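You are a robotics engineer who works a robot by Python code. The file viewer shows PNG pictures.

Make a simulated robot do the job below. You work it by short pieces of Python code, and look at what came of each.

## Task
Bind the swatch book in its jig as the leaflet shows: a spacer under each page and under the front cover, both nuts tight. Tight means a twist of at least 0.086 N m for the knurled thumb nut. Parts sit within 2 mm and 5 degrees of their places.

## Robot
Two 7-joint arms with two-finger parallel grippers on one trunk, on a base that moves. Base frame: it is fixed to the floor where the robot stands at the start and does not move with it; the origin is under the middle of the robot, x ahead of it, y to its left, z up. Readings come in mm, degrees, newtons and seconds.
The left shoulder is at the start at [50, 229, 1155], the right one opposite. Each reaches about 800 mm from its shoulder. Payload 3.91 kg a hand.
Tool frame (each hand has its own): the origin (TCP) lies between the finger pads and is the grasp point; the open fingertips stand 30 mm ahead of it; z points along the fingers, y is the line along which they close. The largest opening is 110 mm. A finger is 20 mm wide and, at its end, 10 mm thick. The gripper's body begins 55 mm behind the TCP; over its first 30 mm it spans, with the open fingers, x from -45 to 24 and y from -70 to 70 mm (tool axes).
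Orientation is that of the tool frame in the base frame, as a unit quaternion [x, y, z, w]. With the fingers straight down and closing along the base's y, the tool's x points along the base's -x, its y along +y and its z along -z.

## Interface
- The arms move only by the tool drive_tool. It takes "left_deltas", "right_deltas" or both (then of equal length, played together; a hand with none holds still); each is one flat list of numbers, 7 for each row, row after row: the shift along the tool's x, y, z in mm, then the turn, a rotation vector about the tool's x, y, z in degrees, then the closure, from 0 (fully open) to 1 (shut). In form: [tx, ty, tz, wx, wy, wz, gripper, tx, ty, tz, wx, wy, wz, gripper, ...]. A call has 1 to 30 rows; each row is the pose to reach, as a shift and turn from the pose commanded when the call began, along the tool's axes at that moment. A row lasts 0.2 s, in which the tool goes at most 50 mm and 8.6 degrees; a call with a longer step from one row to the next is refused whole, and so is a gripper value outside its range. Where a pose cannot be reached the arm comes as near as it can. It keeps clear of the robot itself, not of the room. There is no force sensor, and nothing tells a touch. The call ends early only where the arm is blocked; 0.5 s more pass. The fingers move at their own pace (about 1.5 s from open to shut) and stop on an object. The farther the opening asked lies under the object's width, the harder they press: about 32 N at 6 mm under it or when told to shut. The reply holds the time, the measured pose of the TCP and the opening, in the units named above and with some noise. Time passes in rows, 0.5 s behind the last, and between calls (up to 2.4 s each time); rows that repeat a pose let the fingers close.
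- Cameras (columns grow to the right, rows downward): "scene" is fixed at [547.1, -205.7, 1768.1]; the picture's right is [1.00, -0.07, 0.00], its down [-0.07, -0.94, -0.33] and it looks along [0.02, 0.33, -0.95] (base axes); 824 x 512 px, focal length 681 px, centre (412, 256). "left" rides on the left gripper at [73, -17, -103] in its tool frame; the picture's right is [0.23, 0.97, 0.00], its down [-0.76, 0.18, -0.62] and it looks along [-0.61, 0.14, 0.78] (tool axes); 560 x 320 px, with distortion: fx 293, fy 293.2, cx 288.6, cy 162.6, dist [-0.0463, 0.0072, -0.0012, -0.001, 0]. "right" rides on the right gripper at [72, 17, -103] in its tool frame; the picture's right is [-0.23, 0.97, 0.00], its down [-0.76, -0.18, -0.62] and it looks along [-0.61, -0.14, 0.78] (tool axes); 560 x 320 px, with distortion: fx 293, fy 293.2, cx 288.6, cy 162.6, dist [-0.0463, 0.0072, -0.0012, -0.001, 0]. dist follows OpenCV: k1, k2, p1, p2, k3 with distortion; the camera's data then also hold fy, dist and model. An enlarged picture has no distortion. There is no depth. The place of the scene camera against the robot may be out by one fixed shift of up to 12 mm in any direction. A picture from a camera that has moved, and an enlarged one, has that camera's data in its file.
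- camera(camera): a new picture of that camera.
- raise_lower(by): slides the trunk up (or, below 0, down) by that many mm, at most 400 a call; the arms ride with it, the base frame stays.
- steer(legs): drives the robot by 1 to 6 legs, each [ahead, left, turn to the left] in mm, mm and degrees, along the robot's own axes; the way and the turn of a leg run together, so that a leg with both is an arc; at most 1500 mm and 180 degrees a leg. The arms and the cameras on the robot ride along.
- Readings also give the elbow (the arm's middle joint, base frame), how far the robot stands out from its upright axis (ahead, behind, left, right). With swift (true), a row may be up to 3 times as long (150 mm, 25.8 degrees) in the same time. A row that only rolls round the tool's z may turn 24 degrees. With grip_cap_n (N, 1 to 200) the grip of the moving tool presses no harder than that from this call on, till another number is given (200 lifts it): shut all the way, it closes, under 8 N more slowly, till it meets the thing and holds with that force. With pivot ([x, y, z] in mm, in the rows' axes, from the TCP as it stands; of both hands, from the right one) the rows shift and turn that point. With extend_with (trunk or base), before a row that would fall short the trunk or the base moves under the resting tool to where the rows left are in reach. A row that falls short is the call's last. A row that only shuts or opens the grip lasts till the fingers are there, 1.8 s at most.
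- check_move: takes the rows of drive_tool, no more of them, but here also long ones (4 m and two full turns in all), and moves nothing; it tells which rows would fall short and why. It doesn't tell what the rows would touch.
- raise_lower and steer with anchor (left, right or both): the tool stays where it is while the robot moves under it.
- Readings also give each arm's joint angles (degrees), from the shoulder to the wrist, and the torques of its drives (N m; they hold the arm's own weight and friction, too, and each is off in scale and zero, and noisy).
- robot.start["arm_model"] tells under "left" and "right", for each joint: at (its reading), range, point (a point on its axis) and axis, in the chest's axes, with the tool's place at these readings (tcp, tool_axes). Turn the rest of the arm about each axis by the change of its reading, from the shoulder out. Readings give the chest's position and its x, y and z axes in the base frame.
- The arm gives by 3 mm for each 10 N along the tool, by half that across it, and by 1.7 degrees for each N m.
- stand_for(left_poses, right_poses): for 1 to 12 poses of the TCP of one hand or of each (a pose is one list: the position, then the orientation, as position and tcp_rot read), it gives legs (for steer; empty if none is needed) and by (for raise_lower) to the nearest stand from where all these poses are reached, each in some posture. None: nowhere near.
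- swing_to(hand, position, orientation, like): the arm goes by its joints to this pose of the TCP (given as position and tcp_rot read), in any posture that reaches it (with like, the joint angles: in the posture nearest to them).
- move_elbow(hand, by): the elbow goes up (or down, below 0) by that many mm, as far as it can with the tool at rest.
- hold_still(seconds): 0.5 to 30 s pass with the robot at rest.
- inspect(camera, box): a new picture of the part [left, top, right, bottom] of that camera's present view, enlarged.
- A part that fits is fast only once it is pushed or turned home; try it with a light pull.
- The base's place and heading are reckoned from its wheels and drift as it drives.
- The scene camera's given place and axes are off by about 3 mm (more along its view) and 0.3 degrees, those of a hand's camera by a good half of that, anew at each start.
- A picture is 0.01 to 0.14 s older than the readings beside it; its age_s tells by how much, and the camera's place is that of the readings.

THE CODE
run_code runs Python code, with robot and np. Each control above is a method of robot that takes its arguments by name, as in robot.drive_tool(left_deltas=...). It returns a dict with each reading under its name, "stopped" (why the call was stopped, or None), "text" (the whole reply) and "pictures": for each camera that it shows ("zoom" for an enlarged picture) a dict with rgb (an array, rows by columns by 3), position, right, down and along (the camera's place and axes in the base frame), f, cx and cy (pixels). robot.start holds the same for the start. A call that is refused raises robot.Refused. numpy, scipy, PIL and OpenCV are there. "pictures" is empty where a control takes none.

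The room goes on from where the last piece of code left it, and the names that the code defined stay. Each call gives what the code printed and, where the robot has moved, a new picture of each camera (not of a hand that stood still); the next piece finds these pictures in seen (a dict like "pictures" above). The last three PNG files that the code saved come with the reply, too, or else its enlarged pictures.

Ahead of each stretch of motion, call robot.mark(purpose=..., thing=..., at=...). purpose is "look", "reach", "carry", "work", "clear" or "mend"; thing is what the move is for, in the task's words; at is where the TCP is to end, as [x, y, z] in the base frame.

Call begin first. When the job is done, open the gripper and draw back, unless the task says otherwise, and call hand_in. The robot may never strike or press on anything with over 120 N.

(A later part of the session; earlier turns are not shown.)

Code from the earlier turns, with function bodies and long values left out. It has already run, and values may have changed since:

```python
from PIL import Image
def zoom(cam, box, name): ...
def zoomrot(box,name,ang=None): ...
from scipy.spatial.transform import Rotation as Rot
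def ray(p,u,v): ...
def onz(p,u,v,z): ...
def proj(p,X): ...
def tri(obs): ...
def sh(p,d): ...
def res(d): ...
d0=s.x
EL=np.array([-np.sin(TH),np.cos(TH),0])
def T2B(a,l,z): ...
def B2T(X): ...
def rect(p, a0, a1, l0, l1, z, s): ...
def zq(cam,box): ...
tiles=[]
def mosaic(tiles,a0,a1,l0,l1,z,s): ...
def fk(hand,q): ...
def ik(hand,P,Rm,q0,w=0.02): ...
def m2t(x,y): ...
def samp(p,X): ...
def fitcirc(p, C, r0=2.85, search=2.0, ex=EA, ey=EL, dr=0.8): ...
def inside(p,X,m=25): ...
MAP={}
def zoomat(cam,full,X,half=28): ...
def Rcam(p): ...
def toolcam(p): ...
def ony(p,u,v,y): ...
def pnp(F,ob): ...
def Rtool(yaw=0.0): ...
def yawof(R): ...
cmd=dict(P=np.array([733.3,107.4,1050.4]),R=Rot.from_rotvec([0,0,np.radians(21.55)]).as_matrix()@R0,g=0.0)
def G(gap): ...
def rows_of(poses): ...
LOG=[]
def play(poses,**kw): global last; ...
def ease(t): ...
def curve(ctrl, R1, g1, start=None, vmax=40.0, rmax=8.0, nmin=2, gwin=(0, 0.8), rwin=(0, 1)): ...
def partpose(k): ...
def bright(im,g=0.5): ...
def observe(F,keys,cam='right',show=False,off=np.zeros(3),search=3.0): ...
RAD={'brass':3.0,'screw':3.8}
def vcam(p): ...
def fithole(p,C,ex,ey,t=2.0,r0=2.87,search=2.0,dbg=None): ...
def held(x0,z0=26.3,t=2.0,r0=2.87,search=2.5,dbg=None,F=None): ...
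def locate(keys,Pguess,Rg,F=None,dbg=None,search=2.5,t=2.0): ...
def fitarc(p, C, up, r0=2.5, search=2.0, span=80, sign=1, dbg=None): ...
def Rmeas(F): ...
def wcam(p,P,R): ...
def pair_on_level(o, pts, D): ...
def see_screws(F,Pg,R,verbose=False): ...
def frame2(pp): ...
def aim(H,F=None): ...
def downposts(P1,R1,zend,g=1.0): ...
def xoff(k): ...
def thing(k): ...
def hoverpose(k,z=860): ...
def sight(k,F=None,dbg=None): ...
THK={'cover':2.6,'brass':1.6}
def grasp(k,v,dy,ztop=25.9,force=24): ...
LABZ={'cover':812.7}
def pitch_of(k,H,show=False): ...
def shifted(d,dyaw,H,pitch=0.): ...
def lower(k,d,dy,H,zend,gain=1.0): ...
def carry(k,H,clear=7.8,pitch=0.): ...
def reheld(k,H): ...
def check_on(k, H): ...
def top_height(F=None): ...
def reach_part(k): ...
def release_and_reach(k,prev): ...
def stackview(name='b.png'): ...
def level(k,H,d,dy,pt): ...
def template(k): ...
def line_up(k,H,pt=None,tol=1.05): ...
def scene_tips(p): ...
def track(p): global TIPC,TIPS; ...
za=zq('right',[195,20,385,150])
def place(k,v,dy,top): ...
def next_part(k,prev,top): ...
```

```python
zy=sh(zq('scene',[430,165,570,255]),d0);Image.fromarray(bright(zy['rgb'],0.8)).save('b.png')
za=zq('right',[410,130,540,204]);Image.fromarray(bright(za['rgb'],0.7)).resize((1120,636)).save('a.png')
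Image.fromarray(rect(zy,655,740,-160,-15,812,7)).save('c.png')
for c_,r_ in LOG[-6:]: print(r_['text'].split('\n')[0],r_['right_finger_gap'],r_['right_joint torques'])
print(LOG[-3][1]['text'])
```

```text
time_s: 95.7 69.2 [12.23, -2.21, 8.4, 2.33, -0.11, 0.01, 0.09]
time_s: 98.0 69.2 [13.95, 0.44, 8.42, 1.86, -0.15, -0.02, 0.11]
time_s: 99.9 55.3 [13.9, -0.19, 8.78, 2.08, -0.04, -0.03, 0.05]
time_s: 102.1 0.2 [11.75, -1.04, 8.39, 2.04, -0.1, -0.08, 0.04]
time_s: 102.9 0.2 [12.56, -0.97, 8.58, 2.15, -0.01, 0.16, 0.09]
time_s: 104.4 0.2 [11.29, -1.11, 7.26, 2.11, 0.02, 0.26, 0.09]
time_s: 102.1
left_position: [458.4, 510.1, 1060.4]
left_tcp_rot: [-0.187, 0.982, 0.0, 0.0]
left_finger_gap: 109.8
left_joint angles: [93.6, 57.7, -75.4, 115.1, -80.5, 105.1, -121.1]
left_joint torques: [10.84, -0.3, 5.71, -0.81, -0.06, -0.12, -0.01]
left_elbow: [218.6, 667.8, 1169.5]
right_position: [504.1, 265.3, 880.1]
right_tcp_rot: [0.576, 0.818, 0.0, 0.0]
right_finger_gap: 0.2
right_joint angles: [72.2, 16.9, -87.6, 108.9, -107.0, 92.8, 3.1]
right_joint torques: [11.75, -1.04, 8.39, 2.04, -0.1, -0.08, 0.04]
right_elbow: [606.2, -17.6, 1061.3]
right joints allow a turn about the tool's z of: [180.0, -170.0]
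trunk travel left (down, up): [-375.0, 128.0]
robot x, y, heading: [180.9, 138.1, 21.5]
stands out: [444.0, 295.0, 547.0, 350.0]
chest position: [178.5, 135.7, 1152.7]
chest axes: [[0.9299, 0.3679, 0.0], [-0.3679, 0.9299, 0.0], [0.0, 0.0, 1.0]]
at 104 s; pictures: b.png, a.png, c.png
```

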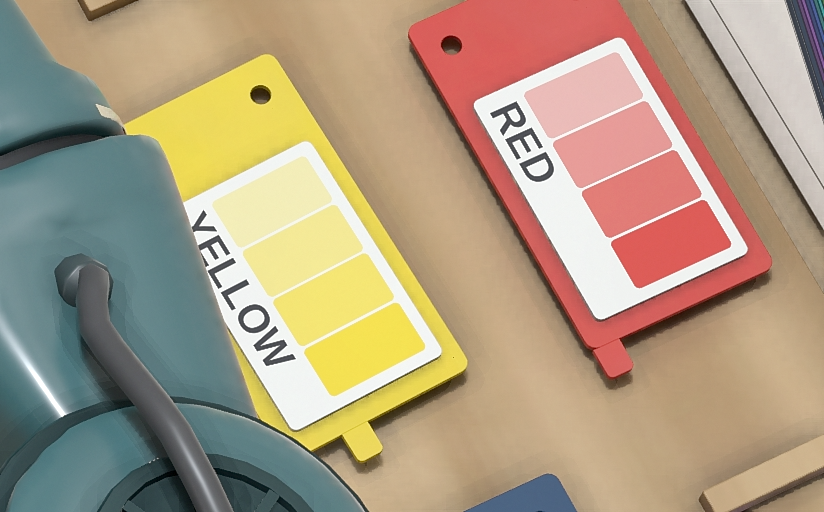

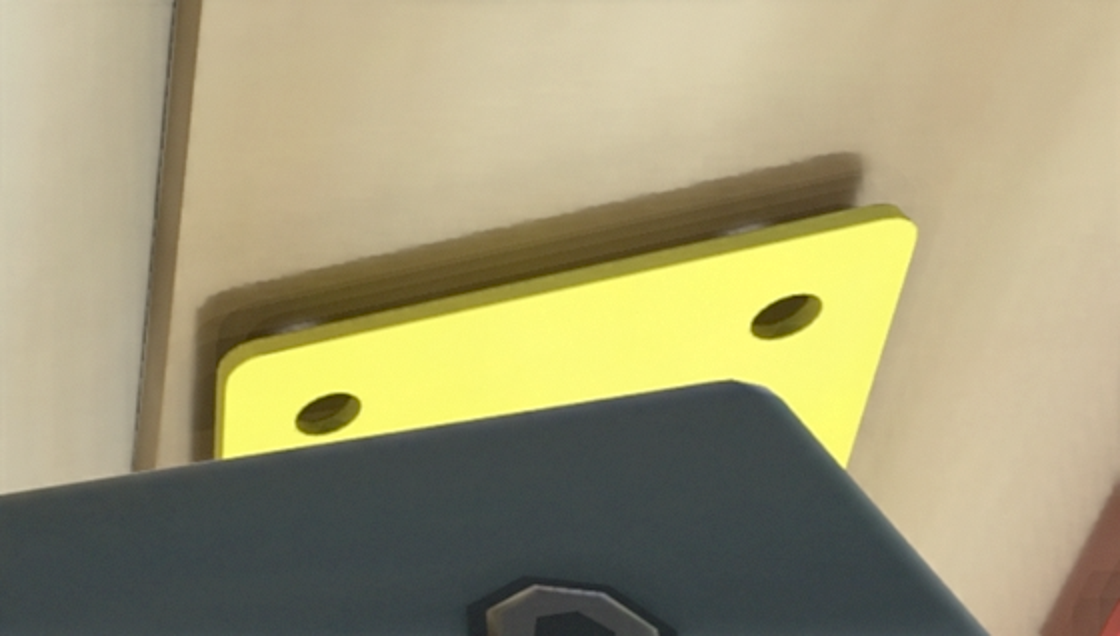

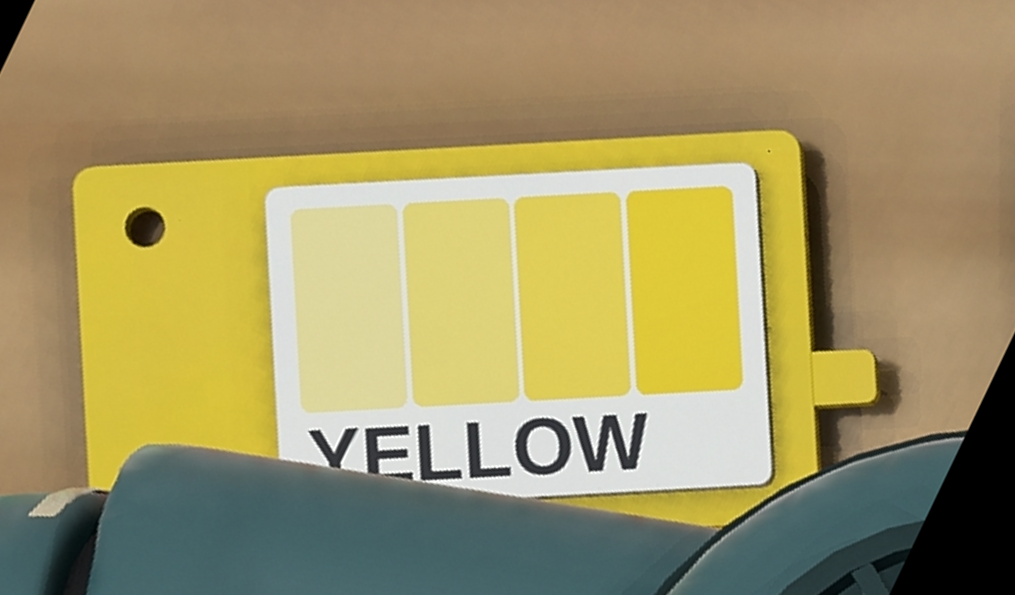

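```python
zr_=sh(zq('scene',[400,80,545,170]),d0)
Image.fromarray(rect(zr_,660,820,-20,100,810,6)).save('a.png')
MAP0={k:v.copy() for k,v in MAP.items()}
C,r_,e,_=fitcirc(zy,T2B(707.6,-35.7,812));print(B2T(C),r_,e)
yw=np.degrees(np.arctan2(167-131,780-95));print(yw)
MAP['yellow']=np.array([C,C-38*T2B(np.cos(np.radians(yw)),np.sin(np.radians(yw)),0)]);print(partpose('yellow'))
```

```text
[707.54 -35.7  812.  ] 2.830730169550909 0.02442389418240265
3.008397359412751
(array([688.57, -36.7 , 812.  ]), np.float64(3.0083973594127555))
at 104 s; pictures: a.png
```

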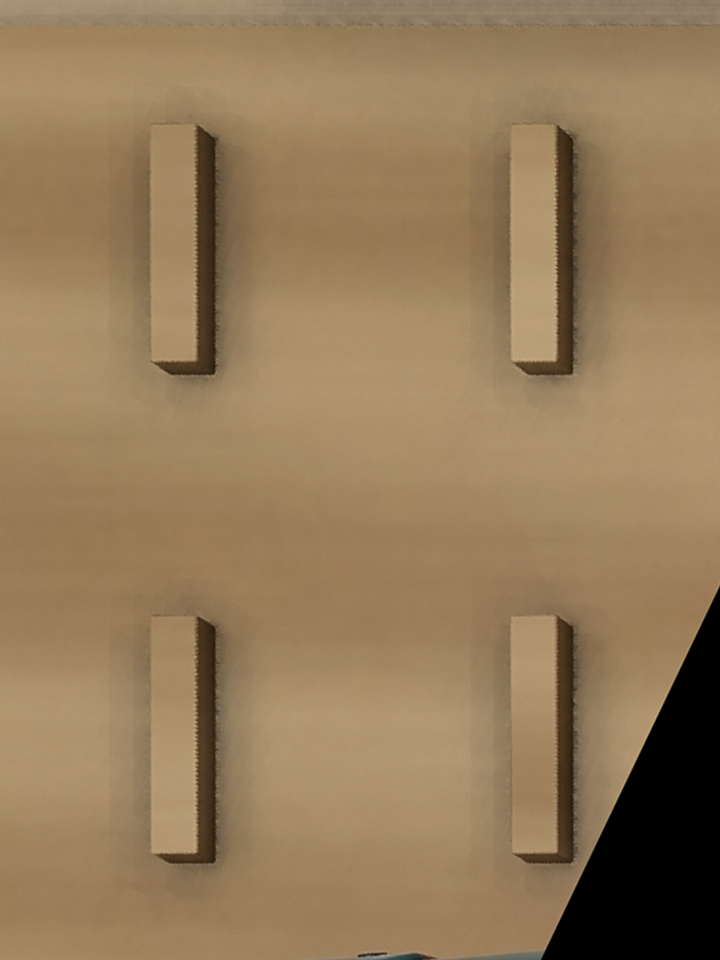

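```python
def xoff(k): return 0.0 if k in ('brass',) or k[0]=='s' else 10.5
def template(k):
    a,b=B2T(MAP0[k]);c=(a+b)/2;yw=np.degrees(np.arctan2((a-b)[1],(a-b)[0]));z=LABZ.get(k,814.0)
    xs=np.arange(-62,-21,0.4);ys=np.arange(-20,20.1,0.4) if k!='cover' else np.arange(-15,15.1,0.4)
    g=np.stack(np.meshgrid(xs,ys,indexing='ij'),-1)
    R=Rtool(yw);X=T2B(c[0],c[1],z)+g[...,:1]*R[:,0]+g[...,1:]*R[:,1]
    num=0;den=0
    for p in tiles:
        uv=proj(p,X.reshape(-1,3));w=((uv>4).all(1)&(uv[:,0]<820)&(uv[:,1]<508)).reshape(X.shape[:2])
        if w.any(): num=num+samp(p,X).mean(-1)*w;den=den+w
    return g,num/den,(0 if k=='cover' else -2.0)
P0=cmd['P'].copy();tgt,R=hoverpose('yellow')
top=np.array([P0[0],P0[1],935.]);top2=np.array([tgt[0],tgt[1],915.])
ps=curve([top,top,top2,tgt],R,G(69),vmax=36,rwin=(0.3,1),gwin=(0.3,0.8))
for P,_,g in ps: print(B2T(P),round(110*(1-g)))
assert all(P[2]>889 or (g==1.0 and np.linalg.norm((P-P0)[:2])<2) or np.linalg.norm((P-P0)[:2])>90 for P,_,g in ps)
robot.mark(purpose='mend',thing='yellow page',at=tgt.tolist())
r=play(ps)
dbg=[];v,dy=sight('yellow',dbg=dbg);track(stackview());Image.fromarray(np.hstack(dbg)).save('a.png')
```

```text
[566.83  62.12 868.83] 0
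[567.2   61.77 886.26] 0
[572.61  56.71 910.46] 0
[593.23  37.36 921.22] 14
[617.84  14.28 917.97] 28
[641.74  -8.12 909.12] 41
[662.58 -27.66 896.63] 55
[677.59 -41.74 881.4 ] 69
[684.02 -47.76 866.55] 69
[684.62 -48.33 860.2 ] 69
t 106.7 cmd [684.62 -48.33 860.2 ] err [-0.96  1.47 -1.6 ] rot [-0.16  0.03 -0.11] gap 68.9 stop None
yellow holes from TCP [  0.87  10.64 -47.77] yaw 3.19 hand yaw 3.05 vs map [0.4  0.73 1.72]
posts shifted [-0.42 -0.34] [-0.37 -0.35]
at 107 s; pictures: scene, right, b.png, a.png
```

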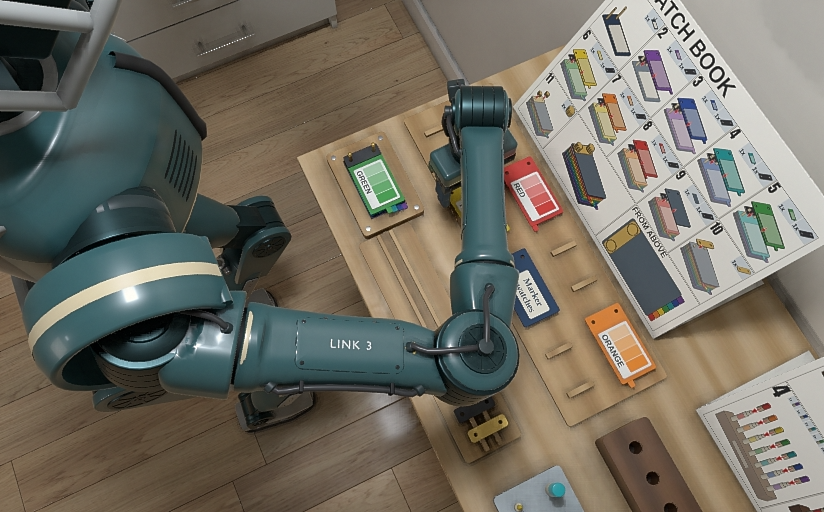

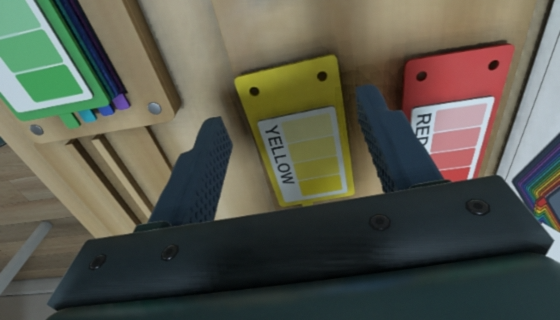

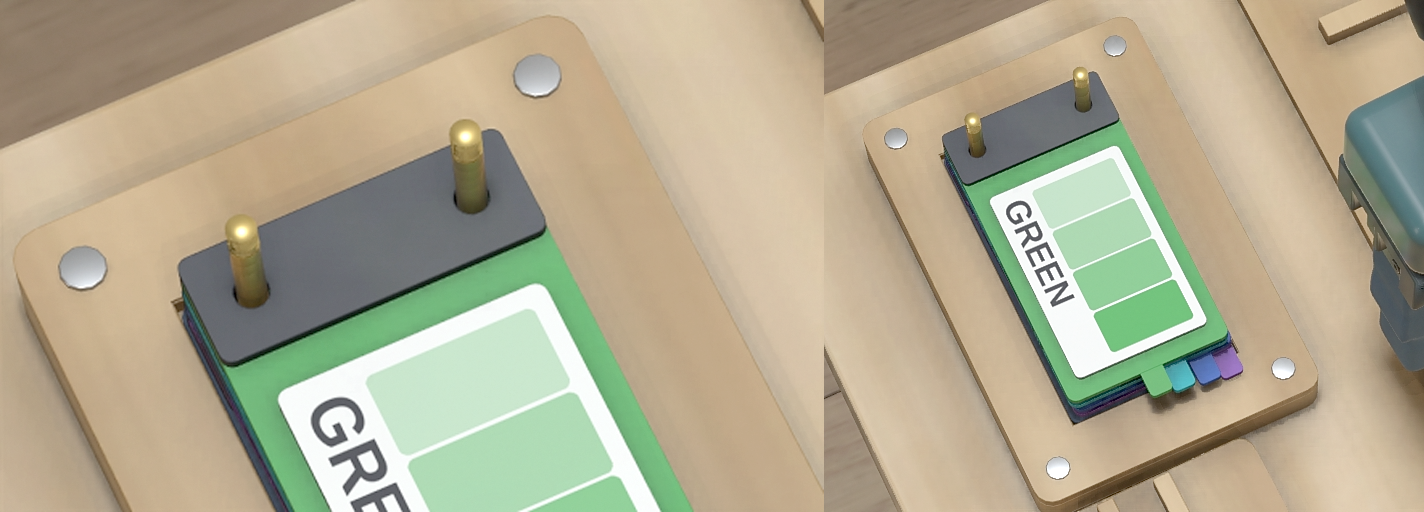

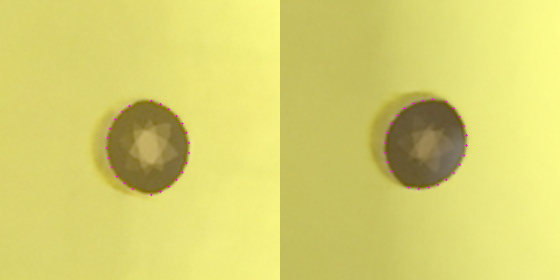

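```python
def descend(k,v,dy,ztop=26.8,purpose='reach'):
    R=Rot.from_rotvec([0,0,np.radians(dy)]).as_matrix()@cmd['R']
    tgt=cmd['P']+v-R[:,0]*xoff(k)+[0,0,ztop]
    robot.mark(purpose=purpose,thing=thing(k),at=tgt.tolist())
    play(curve([tgt+[0,0,12],tgt],R,cmd['g'],vmax=11))
    return held(xoff(k),ztop,THK.get(k,2.0),RAD.get(k,2.87))
H=descend('yellow',v,dy,purpose='mend')
```

```text
t 107.7 cmd [686.07 -48.17 839.23] err [-0.08 -0.69  0.47] rot [-0.16  0.03 -0.25] gap 68.9 stop None
held centre [10.98  0.18 27.59] rot about tool z -0.24 r [np.float64(2.83), np.float64(2.82)] e [0.011, 0.012]
at 108 s; pictures: scene, right, 447_zoom.png, 448_zoom.png
```

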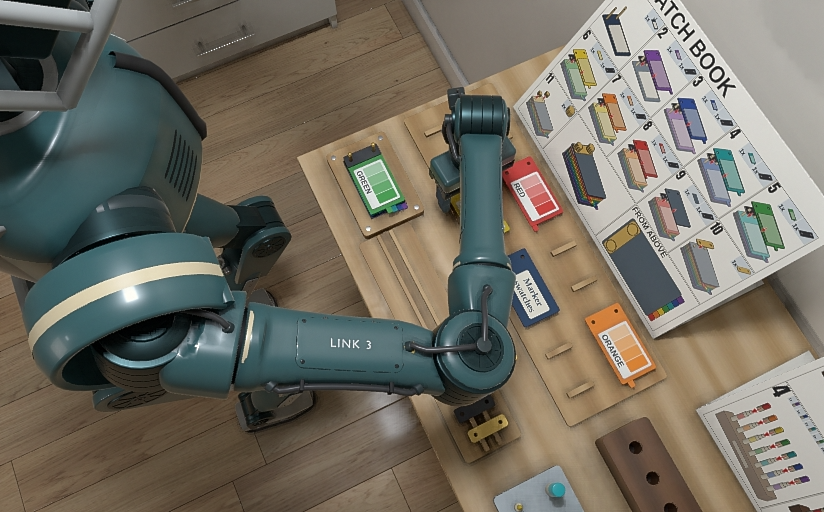

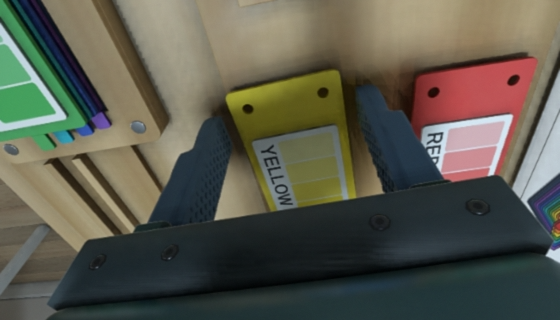

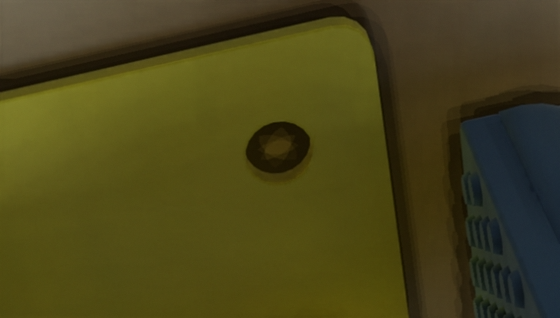

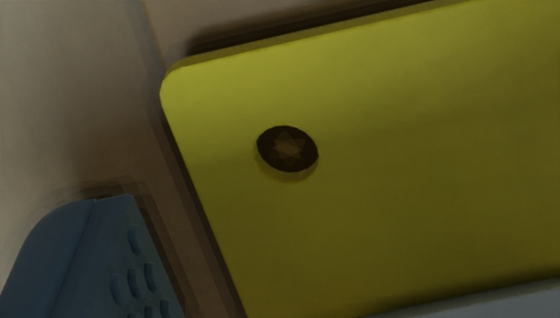

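```python
def pinch(k,H,force=32):
    r=play([(cmd['P'].copy(),cmd['R'].copy(),1.0)],grip_cap_n=force)
    assert 54.5<r['right_finger_gap']<59,r['right_finger_gap']
    return reheld(k,H)
def skew(H): d=H[0]-H[1];return np.degrees(np.arctan2(-d[0],d[1]))
def testlift(k,H):
    P=cmd['P']+[0,0,14];robot.mark(purpose='carry',thing=thing(k),at=P.tolist())
    r=play(curve([P],cmd['R'],1.0,nmin=3));assert r['right_finger_gap']>54.5
    H=reheld(k,H);return H,pitch_of(k,H)
H=pinch('yellow',H);assert abs(skew(H))<1.05
H,pt=testlift('yellow',H)
```

```text
t 108.7 cmd [686.07 -48.17 839.23] err [ 0.42 -0.78  0.27] rot [-0.09 -0.07  0.32] gap 55.0 stop None
held centre [10.93 -0.1  27.4 ] rot about tool z 0.38 r [np.float64(2.83), np.float64(2.82)] e [0.011, 0.011]
t 109.6 cmd [686.07 -48.17 853.23] err [ 1.68 -0.31  0.27] rot [-0.09 -0.07  0.32] gap 55.0 stop None
held centre [10.92 -0.1  27.41] rot about tool z 0.38 r [np.float64(2.84), np.float64(2.83)] e [0.01, 0.012]
pitch (tail down) 0.35 dy 0.05 drz 0.02 match 1.0
at 110 s; pictures: scene, right, 456_zoom.png, 457_zoom.png, 458_zoom.png
```

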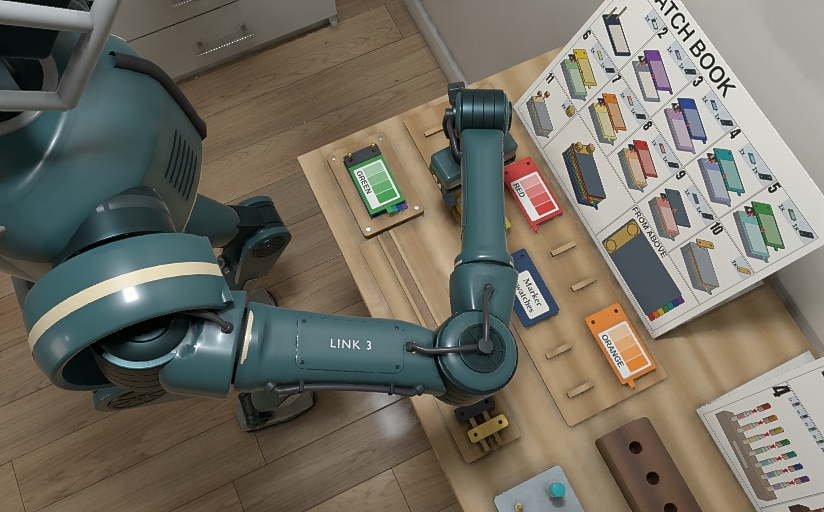

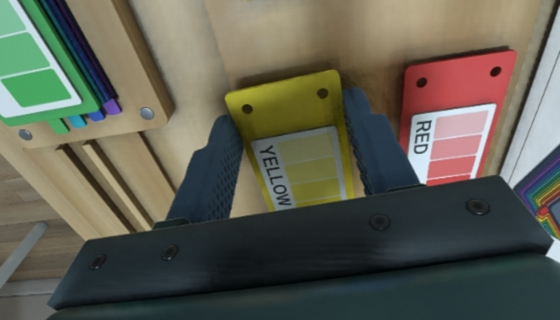

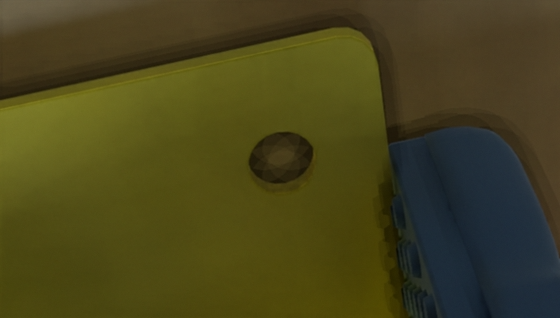

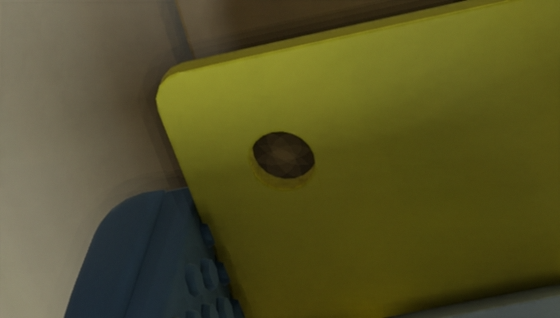

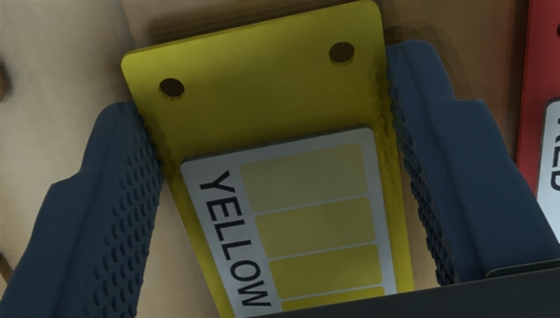

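```python
def deliver(k,H,top):
    r=carry(k,H,clear=7.2);assert r['right_finger_gap']>54.5,'lost it'
    H0=H;H=reheld(k,H);assert np.abs(H-H0).max()<0.9,'moved in the grip'
    pt=pitch_of(k,H) if xoff(k)>0 else None
    d,dy=line_up(k,H,pt)
    assert np.hypot(d[0],d[1])<1.1
    r=lower(k,d,dy,H,top+32.2,gain=0.5);assert r['right_finger_gap']>54.5
    check_on(k,H)
    return H
H=deliver('yellow',H,830.2)
```

```text
t 111.6 cmd [567.06  57.97 884.31] err [-1.48  0.86 -0.71] rot [ 0.   -0.    0.13] gap 55.0 stop None
held centre [10.96 -0.1  27.41] rot about tool z 0.39 r [np.float64(2.83), np.float64(2.83)] e [0.013, 0.011]
pitch (tail down) 0.36 dy 0.0 drz -0.03 match 0.99
tips-holes (ahead,left,z) [ 0.09  0.24 -6.47] dyaw 0.03 tcp-cmd [ 3.59  0.82 -0.69] rot [-0.2  -0.05  0.11]
t 113.1 cmd [567.1   58.09 862.4 ] err [-0.03  0.47  9.8 ] rot [ 0.67 -0.37  0.12] gap 55.1 stop None
tips-holes (ahead,left,z) [-1.2   0.05  3.83] dyaw 0.0 tcp-cmd [ 4.77  0.52 10.77] rot [ 0.57 -0.36  0.26]
Traceback (most recent call last):
  File "code53", line 10, in <module>
    H=deliver('yellow',H,830.2)
  File "code53", line 8, in deliver
    check_on(k,H)
    ~~~~~~~~^^^^^
  File "code34", line 4, in check_on
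    assert np.hypot(d[0],d[1])<1.6 and abs(last['right_position'][2]-cmd['P'][2])<3.5,(d,)
           ^^^^^^^^^^^^^^^^^^^^^^^^^^^^^^^^^^^^^^^^^^^^^^^^^^^^^^^^^^^^^^^^^^^^^^^^^^
AssertionError: (array([-1.13, -0.39,  3.83]),)
at 114 s; pictures: scene, right, a.png
```

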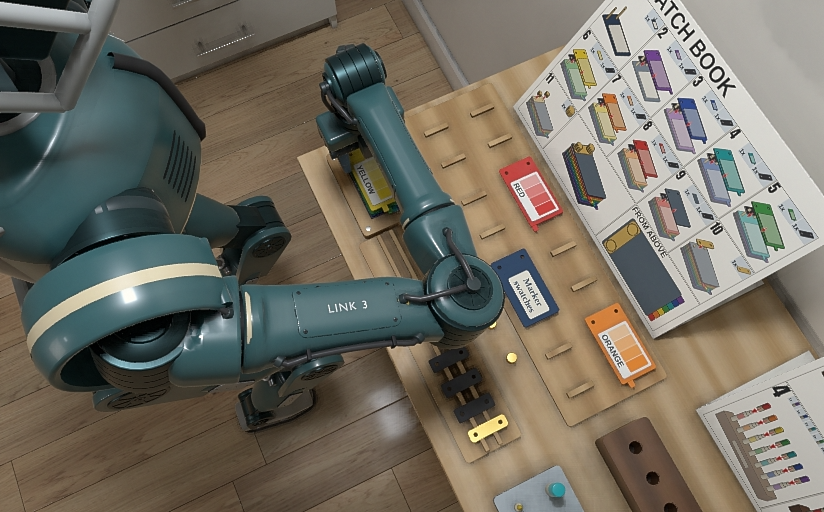

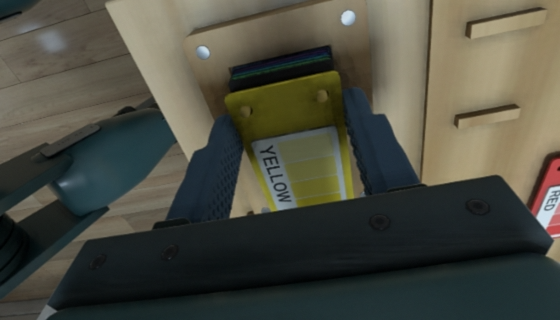

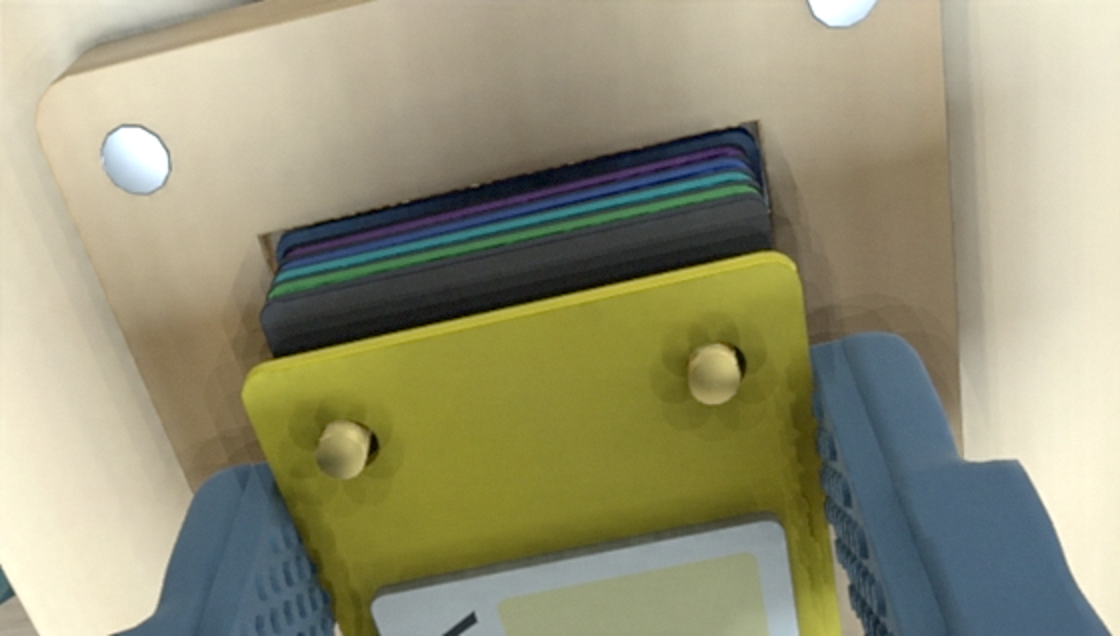

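```python
P1=cmd['P']+T2B(-0.3,0,11.0)
robot.mark(purpose='mend',thing='yellow page',at=P1.tolist())
r=play(curve([P1],cmd['R'],1.0,nmin=3));aim(H);pitch_of('yellow',H)
za=zq('right',[225,70,345,138]);Image.fromarray(bright(za['rgb'],0.8)).resize((1120,636)).save('a.png')
```

```text
t 115.1 cmd [566.8   58.09 873.4 ] err [-1.57  1.52 -1.2 ] rot [-0.03 -0.16  0.12] gap 55.0 stop None
tips-holes (ahead,left,z) [ 0.48 -0.09  4.49] dyaw -0.02 tcp-cmd [ 3.47  0.96 -0.78] rot [ 0.02 -0.11  0.21]
pitch (tail down) 2.76 dy -0.9 drz -1.16 match 0.92
at 116 s; pictures: scene, a.png
```

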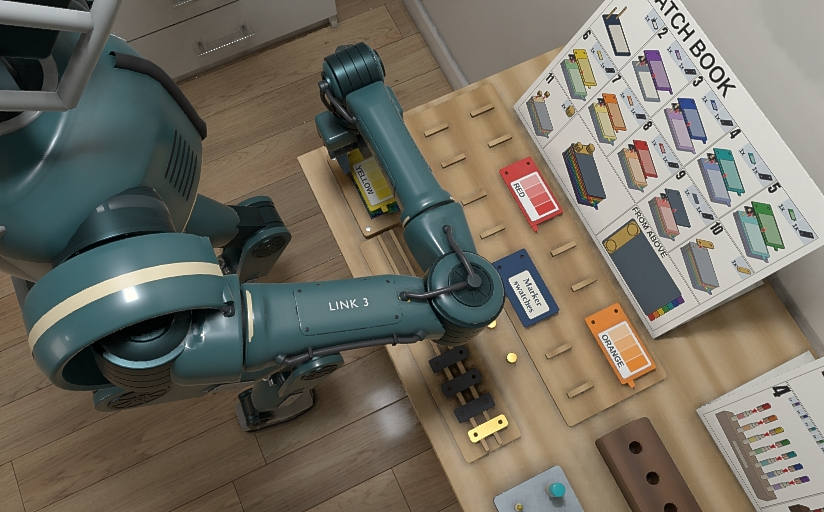

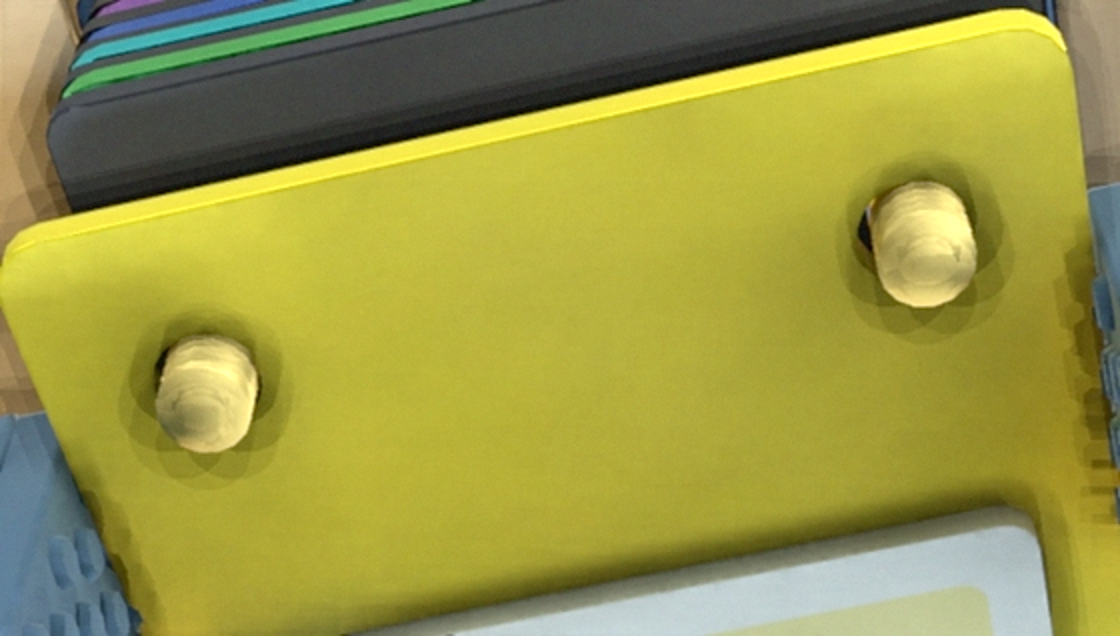

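```python
P1=cmd['P']+T2B(0.35,0,0);P2=P1+[0,0,-4.5]
robot.mark(purpose='mend',thing='yellow page',at=P2.tolist())
r=play([(P1+[0,0,-0.5],cmd['R'],1.0),(P1+[0,0,-2.5],cmd['R'],1.0),(P2,cmd['R'],1.0)]);aim(H)
za=zq('right',[225,70,345,138]);Image.fromarray(bright(za['rgb'],0.8)).resize((1120,636)).save('a.png')
```

```text
t 116.6 cmd [567.15  58.09 868.9 ] err [-1.04  0.74  0.7 ] rot [ 0.13 -0.19  0.12] gap 55.0 stop None
tips-holes (ahead,left,z) [0.48 0.28 8.13] dyaw 0.07 tcp-cmd [3.06 0.57 0.07] rot [ 0.07 -0.18  0.1 ]
at 117 s; pictures: scene, right, a.png
```

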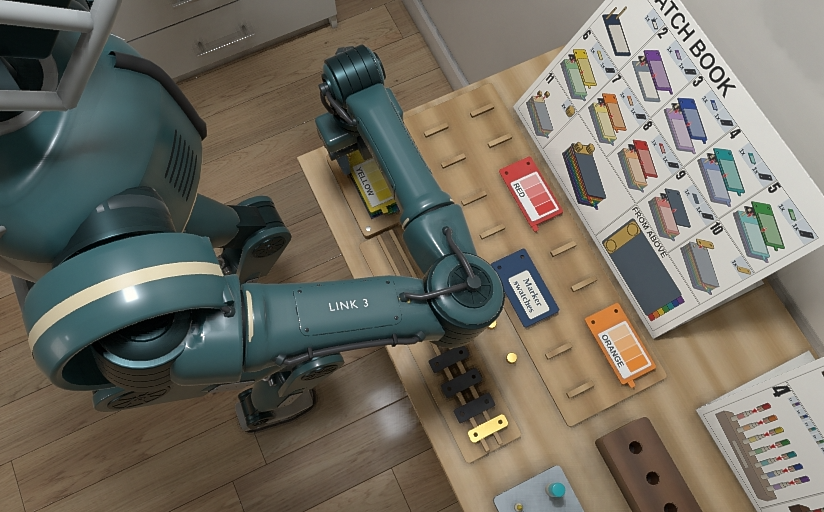

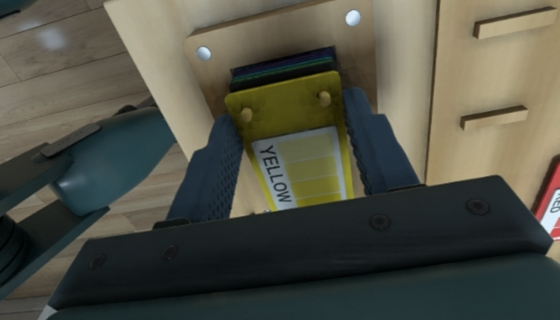

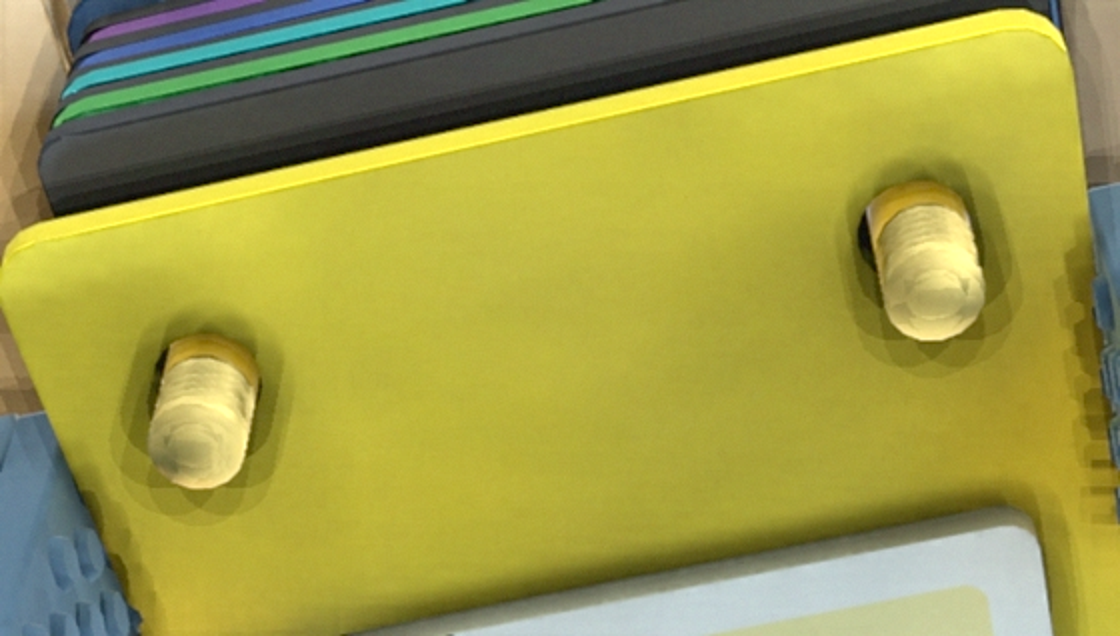

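```python
P2=cmd['P']+T2B(0.2,0.1,0);P2[2]=862.4
robot.mark(purpose='carry',thing='yellow page',at=P2.tolist())
r=play(curve([P2],cmd['R'],1.0,nmin=3));check_on('yellow',H)
za=zq('right',[195,20,385,150]);Image.fromarray(bright(za['rgb'],0.7)).resize((1120,636)).save('a.png')
```

```text
t 118.4 cmd [567.35  58.19 862.4 ] err [-1.13  1.46  0.7 ] rot [-0.32  0.06  0.12] gap 55.0 stop None
tips-holes (ahead,left,z) [ 0.01  0.31 13.94] dyaw 0.03 tcp-cmd [3.47 0.71 0.86] rot [-0.49  0.03  0.19]
at 118 s; pictures: scene, right, a.png
```

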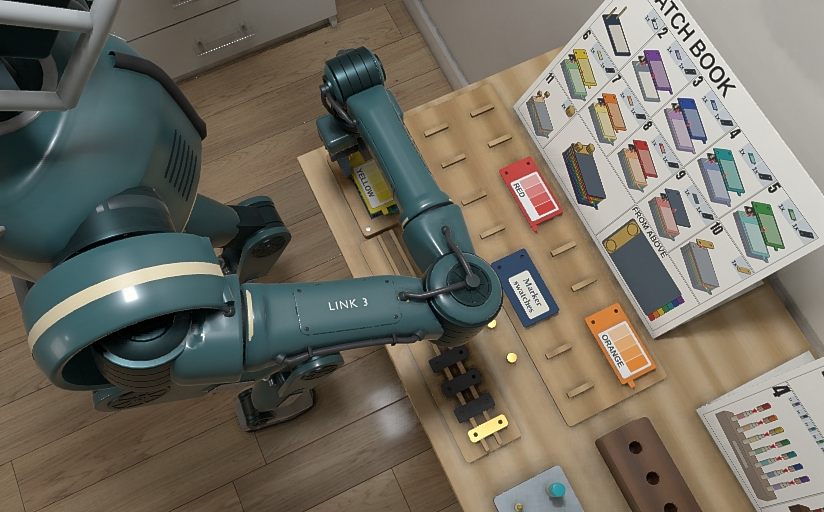

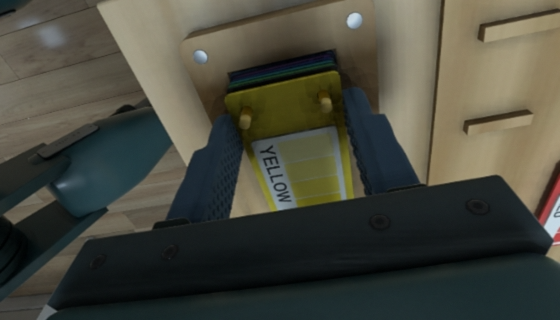

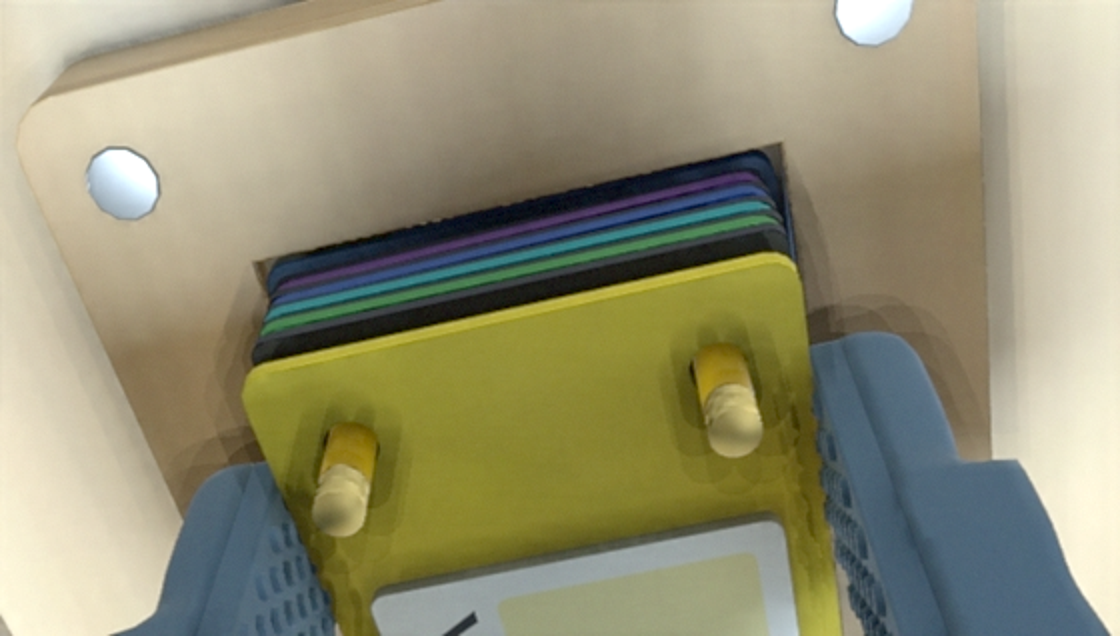

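```python
def downposts(P1,R1,zend,g=1.0):
    n=int(np.ceil((P1[2]-zend)/2.8));zs=np.linspace(P1[2],zend,n+1)[1:]
    return [(np.array([P1[0],P1[1],z]),R1,g) for z in zs]
def go_to_part(k,prev):
    if prev: release_and_reach(k,prev)
    else: reach_part(k)
    v,dy=sight(k);track(stackview())
    z0=-47.8+THK.get(k,2.0)-2
    assert np.hypot(*B2T(v-cmd['R'][:,0]*xoff(k))[:2])<4.5 and abs(v[2]-z0)<3 and abs(dy)<2
    v[2]=z0+0.7*(v[2]-z0)
    return v,dy
def strip_cycle(k,prev,top):
    v,dy=go_to_part(k,prev)
    H=grasp(k,v,dy*0.6,ztop=26.7-(THK.get(k,2.0)-2),force=24)
    return deliver(k,H,top)
H=strip_cycle('s5','yellow',832.2)
```

```text
t 119.3 cmd [567.35  58.19 862.4 ] err [-0.11 -0.02 -0.9 ] rot [ 0.   -0.    0.12] gap 69.1 stop None
t 122.4 cmd [ 547.91 -263.31  860.2 ] err [ 0.54  1.   -2.5 ] rot [ 0.22 -0.12  0.28] gap 69.1 stop None
s5 holes from TCP [  0.74   0.56 -46.2 ] yaw 1.03 hand yaw 1.01 vs map [0.78 1.36 0.53]
posts shifted [-0.48 -0.34] [-0.44 -0.31]
t 124.2 cmd [ 548.65 -262.76  840.22] err [ 0.48  0.27 -0.92] rot [ 0.22 -0.12  0.27] gap 55.6 stop None
held centre [-0.06 -0.15 26.9 ] rot about tool z 0.66 r [np.float64(2.87), np.float64(2.87)] e [0.023, 0.026]
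t 127.5 cmd [566.99  68.98 883.8 ] err [-1.06  2.18 -1.2 ] rot [ 0.13 -0.19 -0.14] gap 55.6 stop None
held centre [-0.08 -0.15 26.89] rot about tool z 0.63 r [np.float64(2.86), np.float64(2.86)] e [0.012, 0.013]
tips-holes (ahead,left,z) [ 0.43 -1.28 -6.12] dyaw 0.03 tcp-cmd [ 3.2   2.28 -1.09] rot [ 0.03 -0.06 -0.04]
t 127.9 cmd [567.25  68.21 883.88] err [-1.    1.86 -0.38] rot [ 0.13 -0.19 -0.15] gap 55.6 stop None
tips-holes (ahead,left,z) [-0.01  0.04 -7.01] dyaw 0.13 tcp-cmd [ 3.41  1.71 -0.28] rot [ 0.08 -0.07 -0.08]
t 129.6 cmd [567.25  68.23 864.4 ] err [-1.04 -0.19  7.8 ] rot [ 0.51 -0.34 -0.22] gap 55.6 stop None
tips-holes (ahead,left,z) [-0.41  0.54  4.78] dyaw 0.14 tcp-cmd [3.73 1.06 7.41] rot [ 0.36 -0.32 -0.08]
Traceback (most recent call last):
  File "code57", line 16, in <module>
    H=strip_cycle('s5','yellow',832.2)
  File "code57", line 15, in strip_cycle
    return deliver(k,H,top)
  File "code53", line 8, in deliver
    check_on(k,H)
    ~~~~~~~~^^^^^
  File "code34", line 4, in check_on
    assert np.hypot(d[0],d[1])<1.6 and abs(last['right_position'][2]-cmd['P'][2])<3.5,(d,)
           ^^^^^^^^^^^^^^^^^^^^^^^^^^^^^^^^^^^^^^^^^^^^^^^^^^^^^^^^^^^^^^^^^^^^^^^^^^
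AssertionError: (array([-0.58,  0.35,  4.78]),)
at 130 s; pictures: scene, right, b.png, a.png
```

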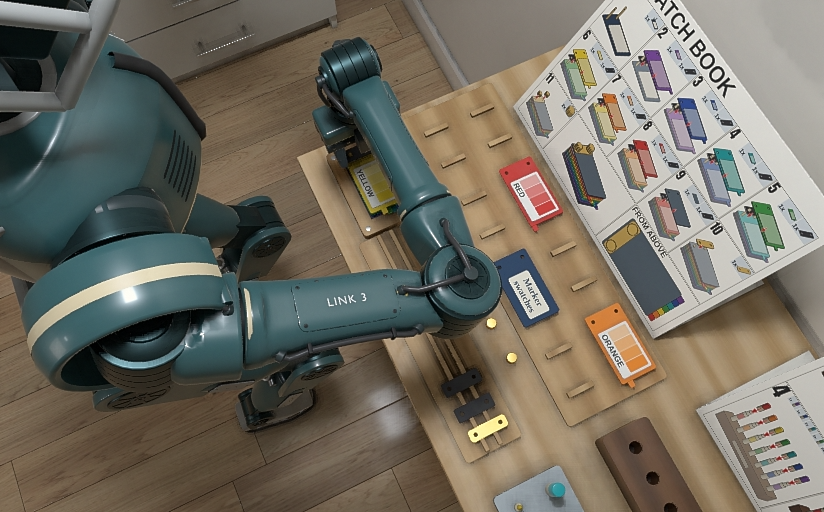

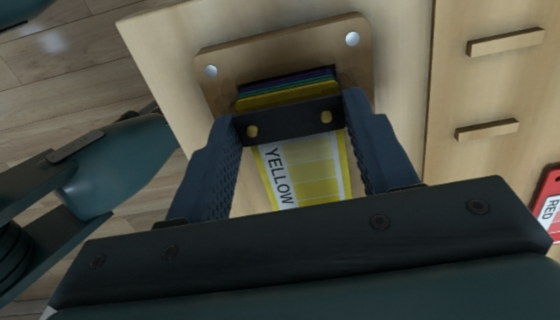

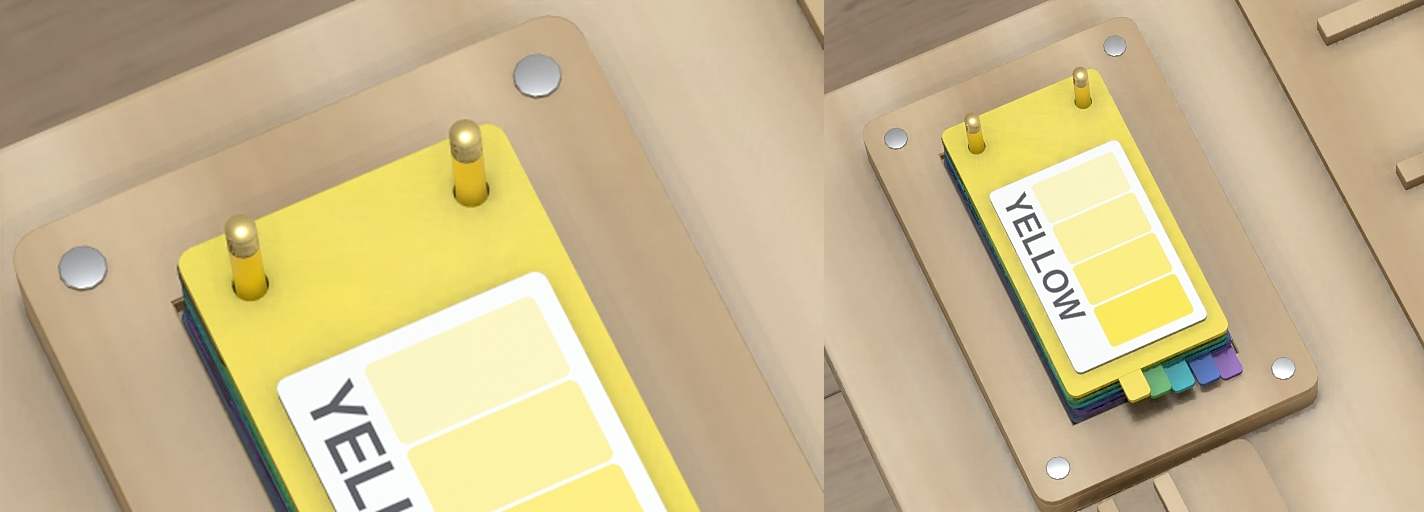

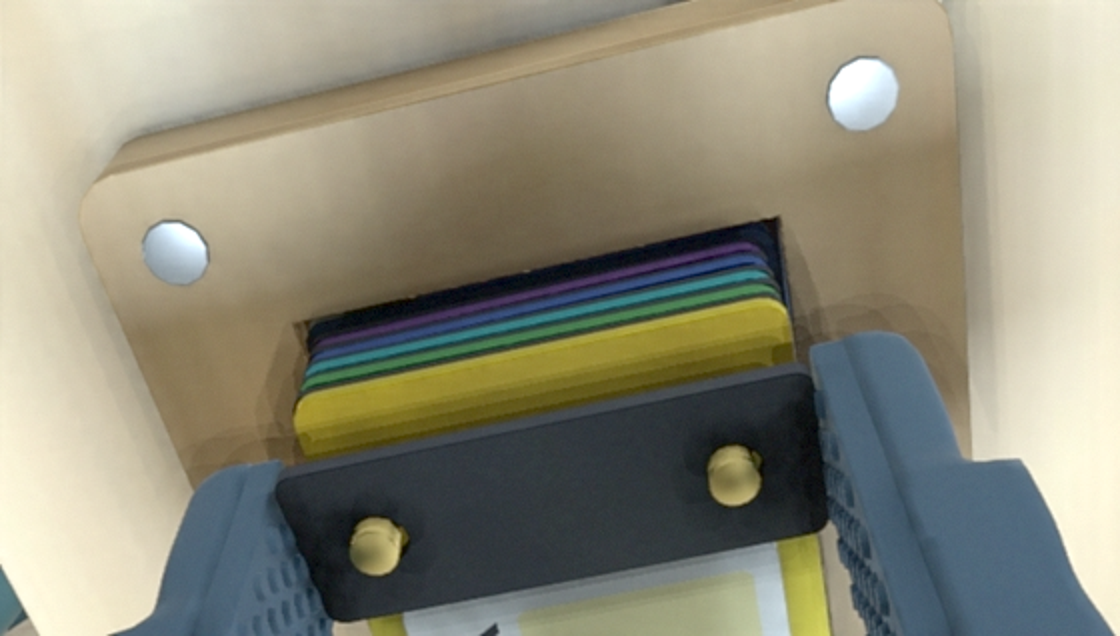

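```python
P1=cmd['P']+T2B(0.0,0.2,8.0)
robot.mark(purpose='mend',thing='spacer',at=P1.tolist())
r=play(curve([P1],cmd['R'],1.0,nmin=2)+[(P1,cmd['R'],G(69))])
za=zq('right',[195,20,385,150]);Image.fromarray(bright(za['rgb'],0.7)).resize((1120,636)).save('a.png')
```

```text
t 130.5 cmd [567.25  68.43 872.4 ] err [-0.61 -0.66 -0.5 ] rot [0.25 0.04 0.19] gap 69.6 stop None
at 131 s; pictures: scene, right, a.png
```

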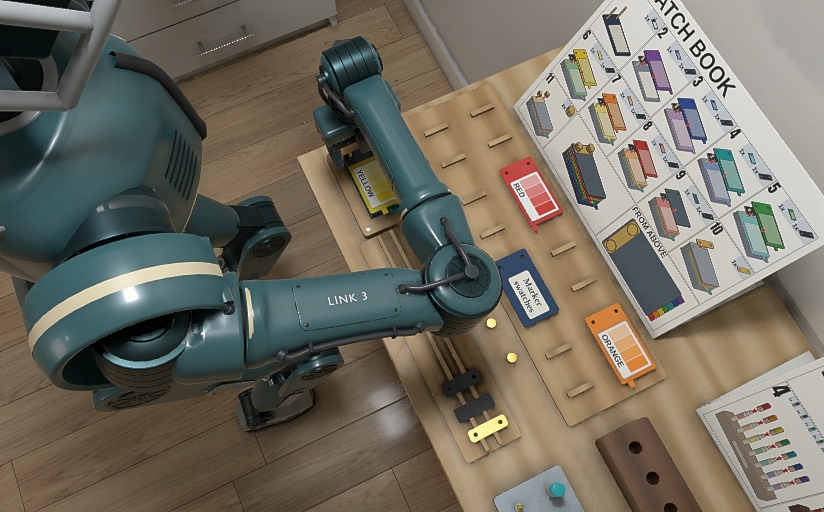

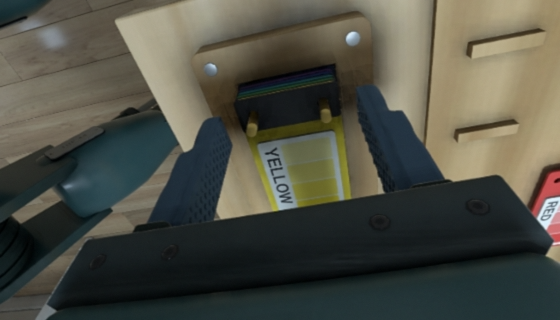

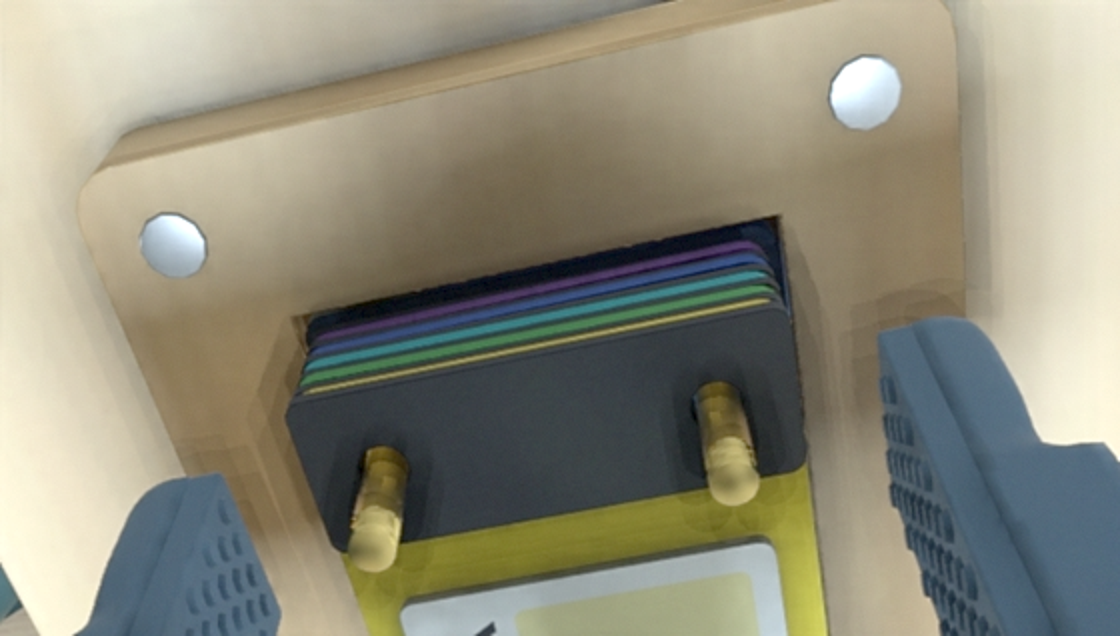

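```python
def deliver(k,H,top):
    r=carry(k,H,clear=7.2);assert r['right_finger_gap']>54.5,'lost it'
    H0=H;H=reheld(k,H);assert np.abs(H-H0).max()<0.9,'moved in the grip'
    pt=pitch_of(k,H) if xoff(k)>0 else None
    d,dy=line_up(k,H,pt)
    assert np.hypot(d[0],d[1])<1.1
    zend=max(top+32.2,844.4+THK.get(k,2.0)+H.mean(0)[2])
    r=lower(k,d,dy,H,zend,gain=0.5);assert r['right_finger_gap']>54.5
    check_on(k,H)
    return H
v,dy=go_to_part('orange',None)
H=descend('orange',v,dy*0.7,ztop=26.9)
```

```text
t 134.6 cmd [ 775.18 -316.48  860.2 ] err [ 0.64  0.38 -0.9 ] rot [ 0.   -0.    0.21] gap 69.6 stop None
orange holes from TCP [ -0.1   11.05 -46.72] yaw 0.09 hand yaw 0.29 vs map [0.55 0.42 0.48]
posts shifted [-0.25 -0.42] [-0.22 -0.44]
t 135.8 cmd [ 775.06 -315.93  840.06] err [ 0.66  0.95 -0.76] rot [ 0.   -0.    0.36] gap 69.6 stop None
held centre [10.63  0.95 27.14] rot about tool z 0.15 r [np.float64(2.84), np.float64(2.84)] e [0.012, 0.012]
at 136 s; pictures: scene, right, b.png
```

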